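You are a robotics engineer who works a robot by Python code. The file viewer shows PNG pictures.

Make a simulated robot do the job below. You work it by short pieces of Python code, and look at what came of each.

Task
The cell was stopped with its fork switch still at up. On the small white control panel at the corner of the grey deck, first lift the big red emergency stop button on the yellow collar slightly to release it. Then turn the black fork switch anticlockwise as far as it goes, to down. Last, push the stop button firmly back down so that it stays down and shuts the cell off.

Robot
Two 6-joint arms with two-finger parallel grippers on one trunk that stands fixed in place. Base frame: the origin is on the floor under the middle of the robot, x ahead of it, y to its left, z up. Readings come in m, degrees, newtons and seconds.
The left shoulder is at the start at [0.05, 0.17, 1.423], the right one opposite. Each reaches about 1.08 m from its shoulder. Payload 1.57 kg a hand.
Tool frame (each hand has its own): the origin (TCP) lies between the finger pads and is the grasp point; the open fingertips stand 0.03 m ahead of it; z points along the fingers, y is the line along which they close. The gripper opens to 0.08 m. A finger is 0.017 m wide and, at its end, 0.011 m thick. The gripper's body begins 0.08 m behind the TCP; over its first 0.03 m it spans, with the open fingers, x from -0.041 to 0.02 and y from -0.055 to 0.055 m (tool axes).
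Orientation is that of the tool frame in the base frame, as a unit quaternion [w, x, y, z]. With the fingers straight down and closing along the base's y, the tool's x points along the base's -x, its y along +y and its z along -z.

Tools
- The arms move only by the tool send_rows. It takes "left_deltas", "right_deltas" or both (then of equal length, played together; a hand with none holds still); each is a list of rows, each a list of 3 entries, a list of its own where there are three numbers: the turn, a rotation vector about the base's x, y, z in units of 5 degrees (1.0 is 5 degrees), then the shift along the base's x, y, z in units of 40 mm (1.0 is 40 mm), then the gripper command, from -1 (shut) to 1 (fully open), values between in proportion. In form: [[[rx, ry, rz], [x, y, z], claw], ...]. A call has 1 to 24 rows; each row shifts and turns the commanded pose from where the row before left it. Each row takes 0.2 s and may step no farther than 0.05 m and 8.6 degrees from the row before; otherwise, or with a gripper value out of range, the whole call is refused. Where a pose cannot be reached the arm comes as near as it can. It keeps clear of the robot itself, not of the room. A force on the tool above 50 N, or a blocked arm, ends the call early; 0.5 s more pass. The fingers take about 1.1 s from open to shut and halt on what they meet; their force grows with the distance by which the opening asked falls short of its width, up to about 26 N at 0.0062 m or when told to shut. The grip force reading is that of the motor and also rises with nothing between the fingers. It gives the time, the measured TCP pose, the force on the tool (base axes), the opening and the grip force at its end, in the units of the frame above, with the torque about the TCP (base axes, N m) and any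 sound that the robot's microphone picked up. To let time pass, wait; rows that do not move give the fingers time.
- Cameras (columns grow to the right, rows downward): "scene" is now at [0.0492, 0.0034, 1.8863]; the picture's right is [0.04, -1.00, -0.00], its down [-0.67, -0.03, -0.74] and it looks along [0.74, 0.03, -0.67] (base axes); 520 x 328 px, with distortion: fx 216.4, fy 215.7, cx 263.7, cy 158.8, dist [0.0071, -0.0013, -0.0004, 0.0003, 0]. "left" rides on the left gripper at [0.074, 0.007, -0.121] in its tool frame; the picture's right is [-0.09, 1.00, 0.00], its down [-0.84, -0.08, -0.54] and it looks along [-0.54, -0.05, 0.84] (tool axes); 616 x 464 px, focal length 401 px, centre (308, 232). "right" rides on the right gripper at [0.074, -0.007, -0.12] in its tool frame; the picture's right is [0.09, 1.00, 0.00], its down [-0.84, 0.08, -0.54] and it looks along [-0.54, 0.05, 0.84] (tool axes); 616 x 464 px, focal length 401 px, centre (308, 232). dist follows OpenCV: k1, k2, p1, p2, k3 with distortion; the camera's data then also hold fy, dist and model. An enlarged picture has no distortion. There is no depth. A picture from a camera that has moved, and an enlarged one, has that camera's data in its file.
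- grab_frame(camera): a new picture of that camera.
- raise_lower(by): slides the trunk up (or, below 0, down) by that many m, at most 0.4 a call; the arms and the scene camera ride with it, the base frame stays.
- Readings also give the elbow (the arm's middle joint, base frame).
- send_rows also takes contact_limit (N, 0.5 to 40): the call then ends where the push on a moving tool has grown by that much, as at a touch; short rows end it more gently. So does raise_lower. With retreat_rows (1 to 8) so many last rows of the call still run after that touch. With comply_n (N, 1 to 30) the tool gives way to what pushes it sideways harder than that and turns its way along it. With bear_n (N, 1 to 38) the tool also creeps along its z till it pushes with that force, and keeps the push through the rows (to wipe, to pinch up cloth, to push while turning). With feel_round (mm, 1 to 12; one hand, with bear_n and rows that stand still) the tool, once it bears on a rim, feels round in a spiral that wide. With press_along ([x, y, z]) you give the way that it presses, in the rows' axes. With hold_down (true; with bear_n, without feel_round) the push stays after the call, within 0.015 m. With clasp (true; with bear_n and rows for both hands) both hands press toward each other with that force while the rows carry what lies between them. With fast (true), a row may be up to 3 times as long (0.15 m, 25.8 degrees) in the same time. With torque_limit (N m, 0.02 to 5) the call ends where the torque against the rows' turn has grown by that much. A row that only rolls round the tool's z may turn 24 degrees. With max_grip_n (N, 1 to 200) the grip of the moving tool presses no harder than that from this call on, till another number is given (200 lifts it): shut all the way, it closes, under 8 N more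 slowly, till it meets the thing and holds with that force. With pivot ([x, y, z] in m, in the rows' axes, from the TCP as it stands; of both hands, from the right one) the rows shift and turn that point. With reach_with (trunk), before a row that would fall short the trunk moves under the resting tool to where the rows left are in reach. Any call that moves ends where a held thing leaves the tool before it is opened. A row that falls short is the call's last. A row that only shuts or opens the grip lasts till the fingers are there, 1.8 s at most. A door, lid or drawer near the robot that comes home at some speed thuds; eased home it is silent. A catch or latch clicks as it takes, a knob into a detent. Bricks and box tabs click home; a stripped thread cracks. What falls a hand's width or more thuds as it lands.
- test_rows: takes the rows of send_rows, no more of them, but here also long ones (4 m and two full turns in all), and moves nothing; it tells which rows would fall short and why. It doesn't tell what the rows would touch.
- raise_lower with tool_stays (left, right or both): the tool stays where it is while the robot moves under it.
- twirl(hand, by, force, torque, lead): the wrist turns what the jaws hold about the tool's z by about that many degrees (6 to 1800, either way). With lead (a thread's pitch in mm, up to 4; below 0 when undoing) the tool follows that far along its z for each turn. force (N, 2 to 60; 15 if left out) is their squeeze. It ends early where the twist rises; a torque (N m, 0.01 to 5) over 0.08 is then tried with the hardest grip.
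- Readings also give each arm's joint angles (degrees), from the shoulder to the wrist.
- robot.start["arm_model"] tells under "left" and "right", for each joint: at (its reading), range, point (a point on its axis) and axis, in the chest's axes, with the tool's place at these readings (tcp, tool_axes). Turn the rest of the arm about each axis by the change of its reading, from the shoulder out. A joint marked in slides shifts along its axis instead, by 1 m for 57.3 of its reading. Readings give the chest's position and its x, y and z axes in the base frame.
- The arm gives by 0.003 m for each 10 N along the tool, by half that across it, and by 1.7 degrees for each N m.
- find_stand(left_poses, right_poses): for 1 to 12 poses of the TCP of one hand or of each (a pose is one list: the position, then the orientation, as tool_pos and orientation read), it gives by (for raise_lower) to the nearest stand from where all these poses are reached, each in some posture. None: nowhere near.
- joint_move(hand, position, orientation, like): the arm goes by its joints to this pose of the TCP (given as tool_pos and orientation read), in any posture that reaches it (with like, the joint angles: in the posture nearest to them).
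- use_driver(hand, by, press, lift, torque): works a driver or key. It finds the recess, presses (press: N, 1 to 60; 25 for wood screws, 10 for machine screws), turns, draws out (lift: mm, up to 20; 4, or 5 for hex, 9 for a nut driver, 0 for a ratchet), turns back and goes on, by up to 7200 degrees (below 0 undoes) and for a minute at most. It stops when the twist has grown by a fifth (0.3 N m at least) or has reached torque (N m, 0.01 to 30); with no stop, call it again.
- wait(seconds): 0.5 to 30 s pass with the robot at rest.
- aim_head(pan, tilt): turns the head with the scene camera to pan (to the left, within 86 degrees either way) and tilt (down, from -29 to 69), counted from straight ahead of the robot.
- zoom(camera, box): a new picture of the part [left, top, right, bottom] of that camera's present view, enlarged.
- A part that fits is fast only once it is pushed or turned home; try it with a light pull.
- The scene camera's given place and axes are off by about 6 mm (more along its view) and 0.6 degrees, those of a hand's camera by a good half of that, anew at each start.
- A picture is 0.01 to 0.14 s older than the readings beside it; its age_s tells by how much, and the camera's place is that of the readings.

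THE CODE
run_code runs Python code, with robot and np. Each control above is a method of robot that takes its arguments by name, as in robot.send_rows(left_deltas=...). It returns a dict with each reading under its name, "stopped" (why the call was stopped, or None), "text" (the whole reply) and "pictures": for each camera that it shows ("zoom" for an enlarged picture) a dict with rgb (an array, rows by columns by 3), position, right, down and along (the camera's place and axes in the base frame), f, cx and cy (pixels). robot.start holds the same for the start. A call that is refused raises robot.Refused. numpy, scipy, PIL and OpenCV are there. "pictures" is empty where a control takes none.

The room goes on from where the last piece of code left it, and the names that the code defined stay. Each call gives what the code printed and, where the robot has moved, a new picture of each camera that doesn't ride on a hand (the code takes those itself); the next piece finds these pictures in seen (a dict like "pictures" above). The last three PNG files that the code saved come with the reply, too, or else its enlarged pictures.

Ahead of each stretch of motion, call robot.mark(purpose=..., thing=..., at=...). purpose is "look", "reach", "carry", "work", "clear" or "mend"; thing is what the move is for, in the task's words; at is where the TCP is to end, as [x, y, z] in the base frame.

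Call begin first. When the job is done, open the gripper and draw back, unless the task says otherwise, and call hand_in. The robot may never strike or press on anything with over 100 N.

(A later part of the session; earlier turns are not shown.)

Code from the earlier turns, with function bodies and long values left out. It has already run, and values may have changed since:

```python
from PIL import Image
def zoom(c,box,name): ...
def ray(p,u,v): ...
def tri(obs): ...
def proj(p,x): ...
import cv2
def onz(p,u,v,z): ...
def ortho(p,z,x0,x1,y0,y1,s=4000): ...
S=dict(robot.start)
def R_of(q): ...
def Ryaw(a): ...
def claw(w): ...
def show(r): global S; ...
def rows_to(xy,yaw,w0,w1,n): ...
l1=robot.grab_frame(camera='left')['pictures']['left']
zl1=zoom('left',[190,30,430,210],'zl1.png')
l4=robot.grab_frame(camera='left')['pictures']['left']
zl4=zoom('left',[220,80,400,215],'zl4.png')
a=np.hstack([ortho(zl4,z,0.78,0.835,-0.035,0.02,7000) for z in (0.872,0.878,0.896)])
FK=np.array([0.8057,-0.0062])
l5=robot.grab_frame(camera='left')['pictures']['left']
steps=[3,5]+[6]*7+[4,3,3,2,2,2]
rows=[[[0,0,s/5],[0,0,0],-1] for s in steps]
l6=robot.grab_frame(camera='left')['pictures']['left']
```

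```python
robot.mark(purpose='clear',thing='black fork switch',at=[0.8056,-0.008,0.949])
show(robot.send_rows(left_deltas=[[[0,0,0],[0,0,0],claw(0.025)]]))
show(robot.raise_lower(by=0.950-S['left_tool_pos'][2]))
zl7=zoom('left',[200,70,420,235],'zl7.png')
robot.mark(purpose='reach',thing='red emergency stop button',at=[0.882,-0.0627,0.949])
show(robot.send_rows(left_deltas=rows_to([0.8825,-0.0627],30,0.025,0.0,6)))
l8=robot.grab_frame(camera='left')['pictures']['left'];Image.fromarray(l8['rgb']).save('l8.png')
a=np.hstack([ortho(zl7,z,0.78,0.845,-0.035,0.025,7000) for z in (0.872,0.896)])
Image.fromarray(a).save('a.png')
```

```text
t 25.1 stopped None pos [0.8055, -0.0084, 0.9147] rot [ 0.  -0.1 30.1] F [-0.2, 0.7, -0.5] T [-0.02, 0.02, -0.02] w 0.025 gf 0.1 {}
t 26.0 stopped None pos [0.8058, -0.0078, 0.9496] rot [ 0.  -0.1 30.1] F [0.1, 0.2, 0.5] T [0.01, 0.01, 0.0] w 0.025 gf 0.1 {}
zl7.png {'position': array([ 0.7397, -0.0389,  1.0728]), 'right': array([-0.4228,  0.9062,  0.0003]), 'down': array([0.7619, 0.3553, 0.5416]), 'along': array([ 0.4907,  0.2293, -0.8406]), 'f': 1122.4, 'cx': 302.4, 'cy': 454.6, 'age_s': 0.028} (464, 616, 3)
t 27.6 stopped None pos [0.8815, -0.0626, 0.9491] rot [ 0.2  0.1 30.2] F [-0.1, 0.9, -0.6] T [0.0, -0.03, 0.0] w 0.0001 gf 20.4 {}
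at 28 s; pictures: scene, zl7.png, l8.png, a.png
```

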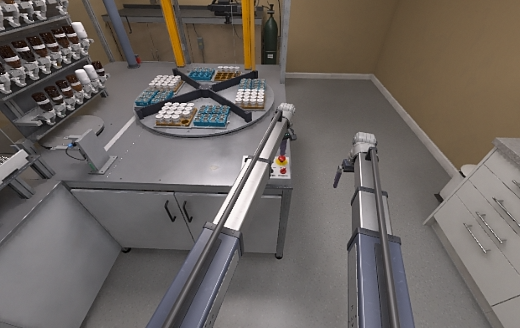

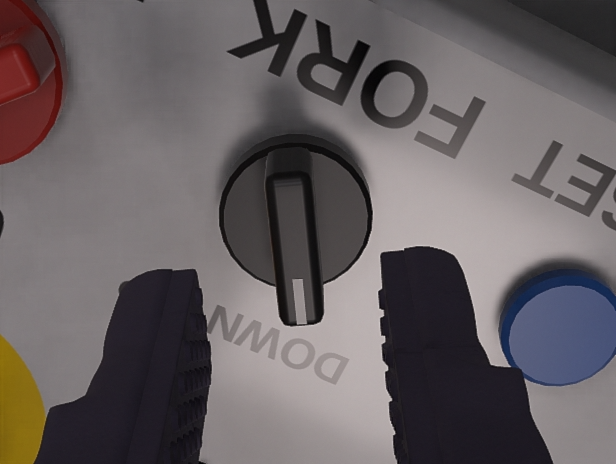

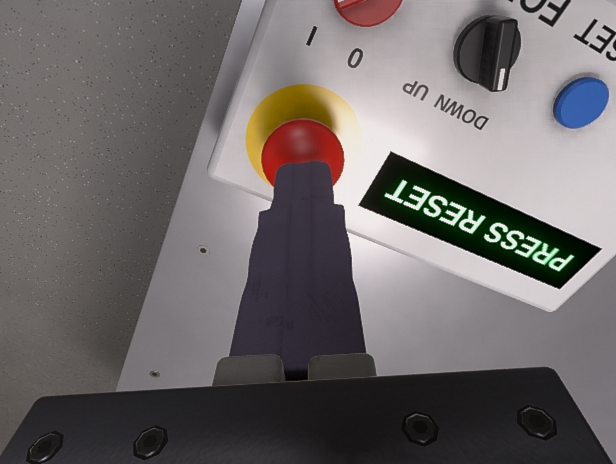

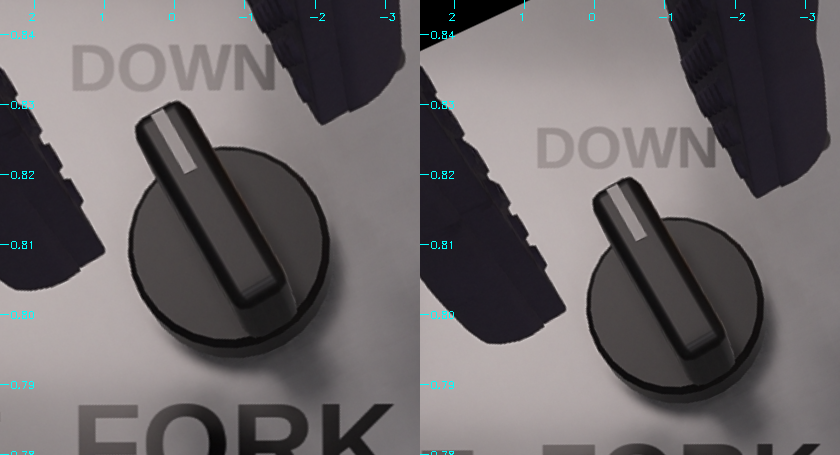

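```python
robot.mark(purpose='work',thing='red emergency stop button',at=[0.882,-0.0627,0.927])
show(robot.raise_lower(by=0.923-S['left_tool_pos'][2],contact_limit=32))
print(S['text'])
l9=robot.grab_frame(camera='left')['pictures']['left'];Image.fromarray(l9['rgb']).save('l9.png')
```

```text
t 29.7 stopped None pos [0.88, -0.0632, 0.9237] rot [ 0.2  0.  30.3] F [-0.3, 1.3, 1.3] T [0.04, 0.05, -0.03] w 0.0001 gf 20.5 {'heard': 'click'}
time: 29.7
left_tool_pos: [0.88, -0.0632, 0.9237]
left_orientation: [0.0, -0.261, 0.965, 0.002]
left_ft_force: [-0.3, 1.3, 1.3]
left_ft_torque: [0.04, 0.05, -0.03]
left_grip_width: 0.0001
left_grip_force: 20.5
left_joint angles: [-15.7, 0.0, 13.0, 13.5, -0.1, -90.1, 45.9]
left_elbow: [0.7843, -0.0358, 1.1488]
right_tool_pos: [0.6785, -0.3314, 0.9238]
right_orientation: [-0.001, 0.0, 1.0, 0.0]
right_ft_force: [-0.1, 0.1, -0.1]
right_ft_torque: [0.02, 0.01, 0.01]
right_grip_width: 0.0801
right_grip_force: 0.0
right_joint angles: [14.3, 0.0, 6.4, 7.9, 0.0, -90.1, -14.3]
right_elbow: [0.5803, -0.3054, 1.1446]
trunk travel left (down, up): [-0.65, 0.32]
chest position: [0.0014, -0.0002, 1.1443]
chest axes: [[1.0, 0.0, -0.0006], [0.0, 1.0, 0.0005], [0.0006, -0.0005, 1.0]]
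head pan, tilt: [2.5, 42.2]
heard: click
at 30 s; pictures: scene, l9.png
```

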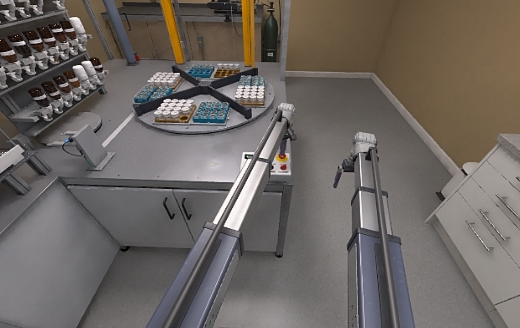

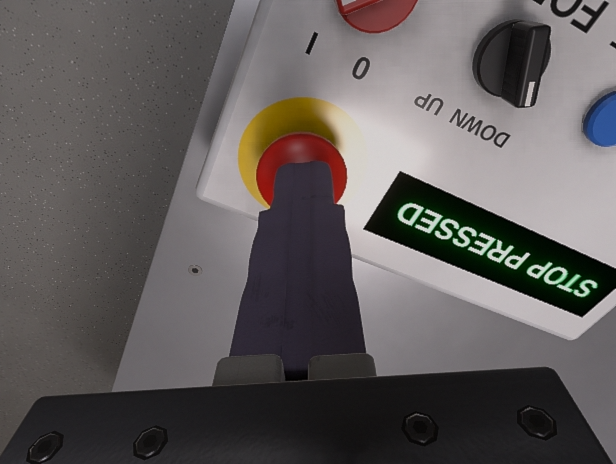

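```python
zl9=zoom('left',[190,60,430,240],'zl9.png')
zs9=zoom('scene',[255,135,305,185],'zs9.png')
from scipy.optimize import least_squares
def headfit(p,tag,c0):
    im=p['rgb'].astype(int)
    hsv=cv2.cvtColor(p['rgb'],cv2.COLOR_RGB2HSV)
    red=(((hsv[...,0]<9)|(hsv[...,0]>170))&(hsv[...,1]>90)).astype('u1')
    yel=((hsv[...,0]>12)&(hsv[...,0]<35)&(hsv[...,1]>120)).astype('u1')
    white=((hsv[...,1]<50)&(hsv[...,2]>90)).astype('u1')
    def edge(m,nb):
        n,lab,st,cen=cv2.connectedComponentsWithStats(m)
        c=proj(p,[0.882,-0.063,0.885])
        ks=[k for k in range(1,n) if st[k,4]>300]
        k=min(ks,key=lambda k:np.linalg.norm(cen[k]-c))
        cs=max(cv2.findContours((lab==k).astype('u1'),cv2.RETR_EXTERNAL,cv2.CHAIN_APPROX_NONE)[0],key=len)[:,0]
        nb=cv2.dilate(nb,np.ones((7,7),'u1'))
        return [q for q in cs if nb[q[1],q[0]]]
    def circ(E,z):
        Q=np.array([onz(p,u,v,z)[:2] for u,v in E])
        return least_squares(lambda x:np.linalg.norm(Q-x[:2],axis=1)-x[2],[0.882,-0.063,0.02],loss='soft_l1',f_scale=0.0003).x
    cy=circ(edge(yel,white),0.872);E=edge(red,yel)
    zs_=np.arange(0.88,0.905,0.0002);e=[np.linalg.norm(circ(E,z)[:2]-cy[:2]) for z in zs_]
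    z=zs_[np.argmin(e)];print(tag,cy,round(z,4),circ(E,z))
for t,p in (('start',zl1),('start',l1),('released',l8),('now',l9),('now',zl9)): headfit(p,t,None)
```

```text
zl9.png {'position': array([ 0.8153, -0.0945,  1.0442]), 'right': array([-0.4225,  0.9064,  0.0037]), 'down': array([0.7622, 0.3531, 0.5426]), 'along': array([ 0.4905,  0.2322, -0.84  ]), 'f': 1028.8, 'cx': 302.9, 'cy': 442.5, 'age_s': 0.045} (464, 616, 3)
zs9.png {'position': array([0.0487, 0.003 , 1.6086]), 'right': array([ 0.0428, -0.9991, -0.0005]), 'down': array([-0.6715, -0.0284, -0.7404]), 'along': array([ 0.7397,  0.0321, -0.6721]), 'f': 1414.8, 'cx': 153.3, 'cy': 155.7, 'age_s': 0.037} (327, 520, 3)
start [ 0.8818 -0.0627  0.0299] 0.8888 [ 0.8817 -0.0629  0.0195]
start [ 0.8815 -0.0627  0.0297] 0.8884 [ 0.8814 -0.0629  0.0192]
released [ 0.8822 -0.0657  0.0292] 0.8948 [ 0.882  -0.0652  0.0194]
now [ 0.8824 -0.0657  0.0291] 0.8882 [ 0.8823 -0.0655  0.0193]
now [ 0.8826 -0.0653  0.0295] 0.8884 [ 0.8826 -0.0654  0.0194]
at 30 s; pictures: zl9.png, zs9.png
```

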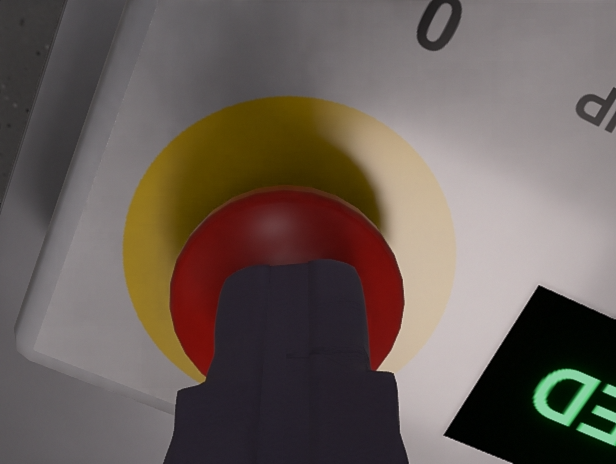

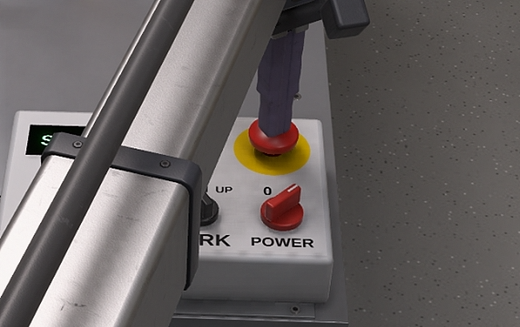

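```python
robot.mark(purpose='clear',thing='red emergency stop button',at=[0.80,-0.04,1.03])
show(robot.raise_lower(by=1.03-S['left_tool_pos'][2]))
show(robot.send_rows(left_deltas=rows_to([0.80,-0.04],30,0.01,0.08,7)))
l10=robot.grab_frame(camera='left')['pictures']['left'];Image.fromarray(l10['rgb']).save('l10.png')
c=proj(l10,[0.845,-0.03,0.88]);print(c)
zl10=zoom('left',[int(c[0]-120),max(0,int(c[1]-90)),int(c[0]+120),int(c[1]+90)],'zl10.png')
zs10=zoom('scene',[240,150,305,200],'zs10.png')
try: headfit(zl10,'end',None)
except Exception as e: print(e)
```

```text
t 31.6 stopped None pos [0.8812, -0.0628, 1.0299] rot [ 0.2  0.  30.3] F [0.6, -0.7, 0.0] T [0.03, -0.03, 0.0] w 0.0001 gf 20.5 {}
t 33.3 stopped None pos [0.8009, -0.0395, 1.0289] rot [ 0.  -0.2 30.4] F [-1.1, 0.2, 0.2] T [0.0, 0.01, 0.01] w 0.0799 gf 0.0 {}
[295.5948 165.8068]
zl10.png {'position': array([ 0.7338, -0.0711,  1.1502]), 'right': array([-0.4217,  0.9067, -0.0023]), 'down': array([0.76  , 0.3548, 0.5446]), 'along': array([ 0.4946,  0.2279, -0.8387]), 'f': 1028.8, 'cx': 341.4, 'cy': 404.0, 'age_s': 0.032} (464, 616, 3)
zs10.png {'position': array([0.049 , 0.0029, 1.7143]), 'right': array([ 0.0428, -0.9991, -0.0005]), 'down': array([-0.6716, -0.0283, -0.7403]), 'along': array([ 0.7396,  0.032 , -0.6722]), 'f': 1412.5, 'cx': 202.4, 'cy': 57.8, 'age_s': 0.024} (327, 520, 3)
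end [ 0.8825 -0.0649  0.0296] 0.8876 [ 0.8825 -0.0651  0.0196]
at 33 s; pictures: scene, l10.png, zl10.png, zs10.png
```

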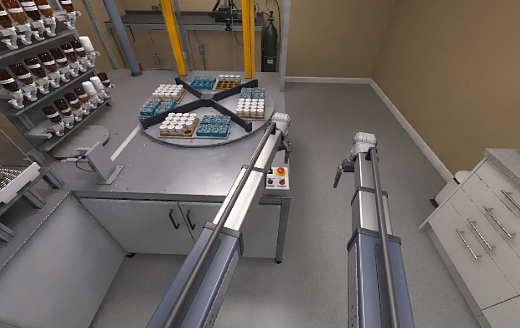

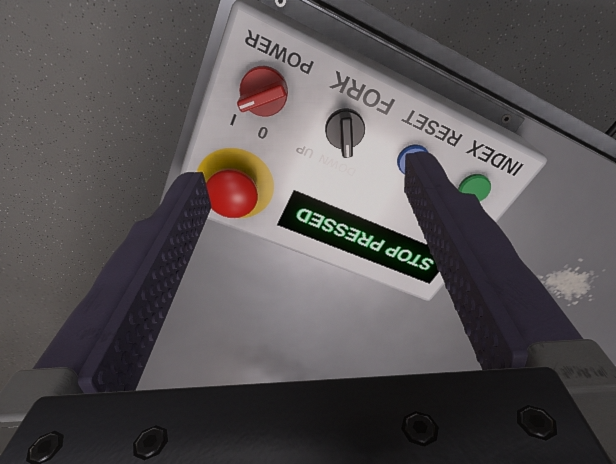

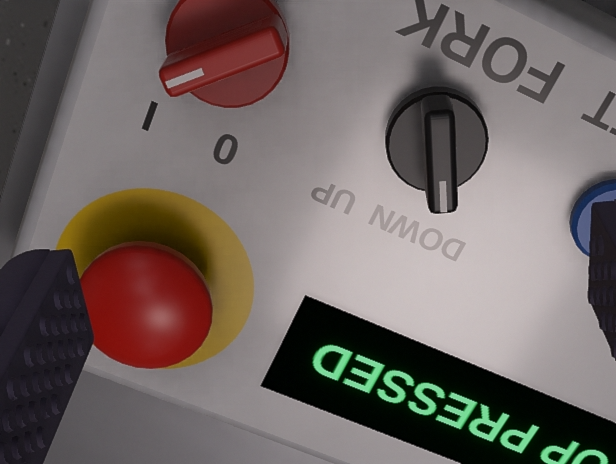

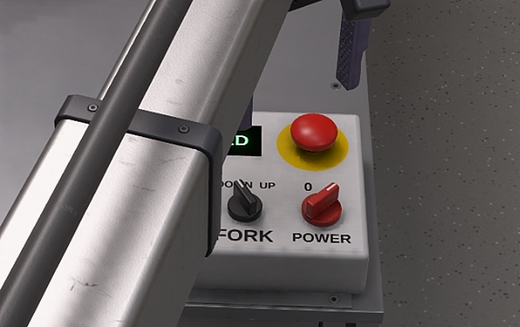

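Request:
hand_in()

```text
Handed in.
```

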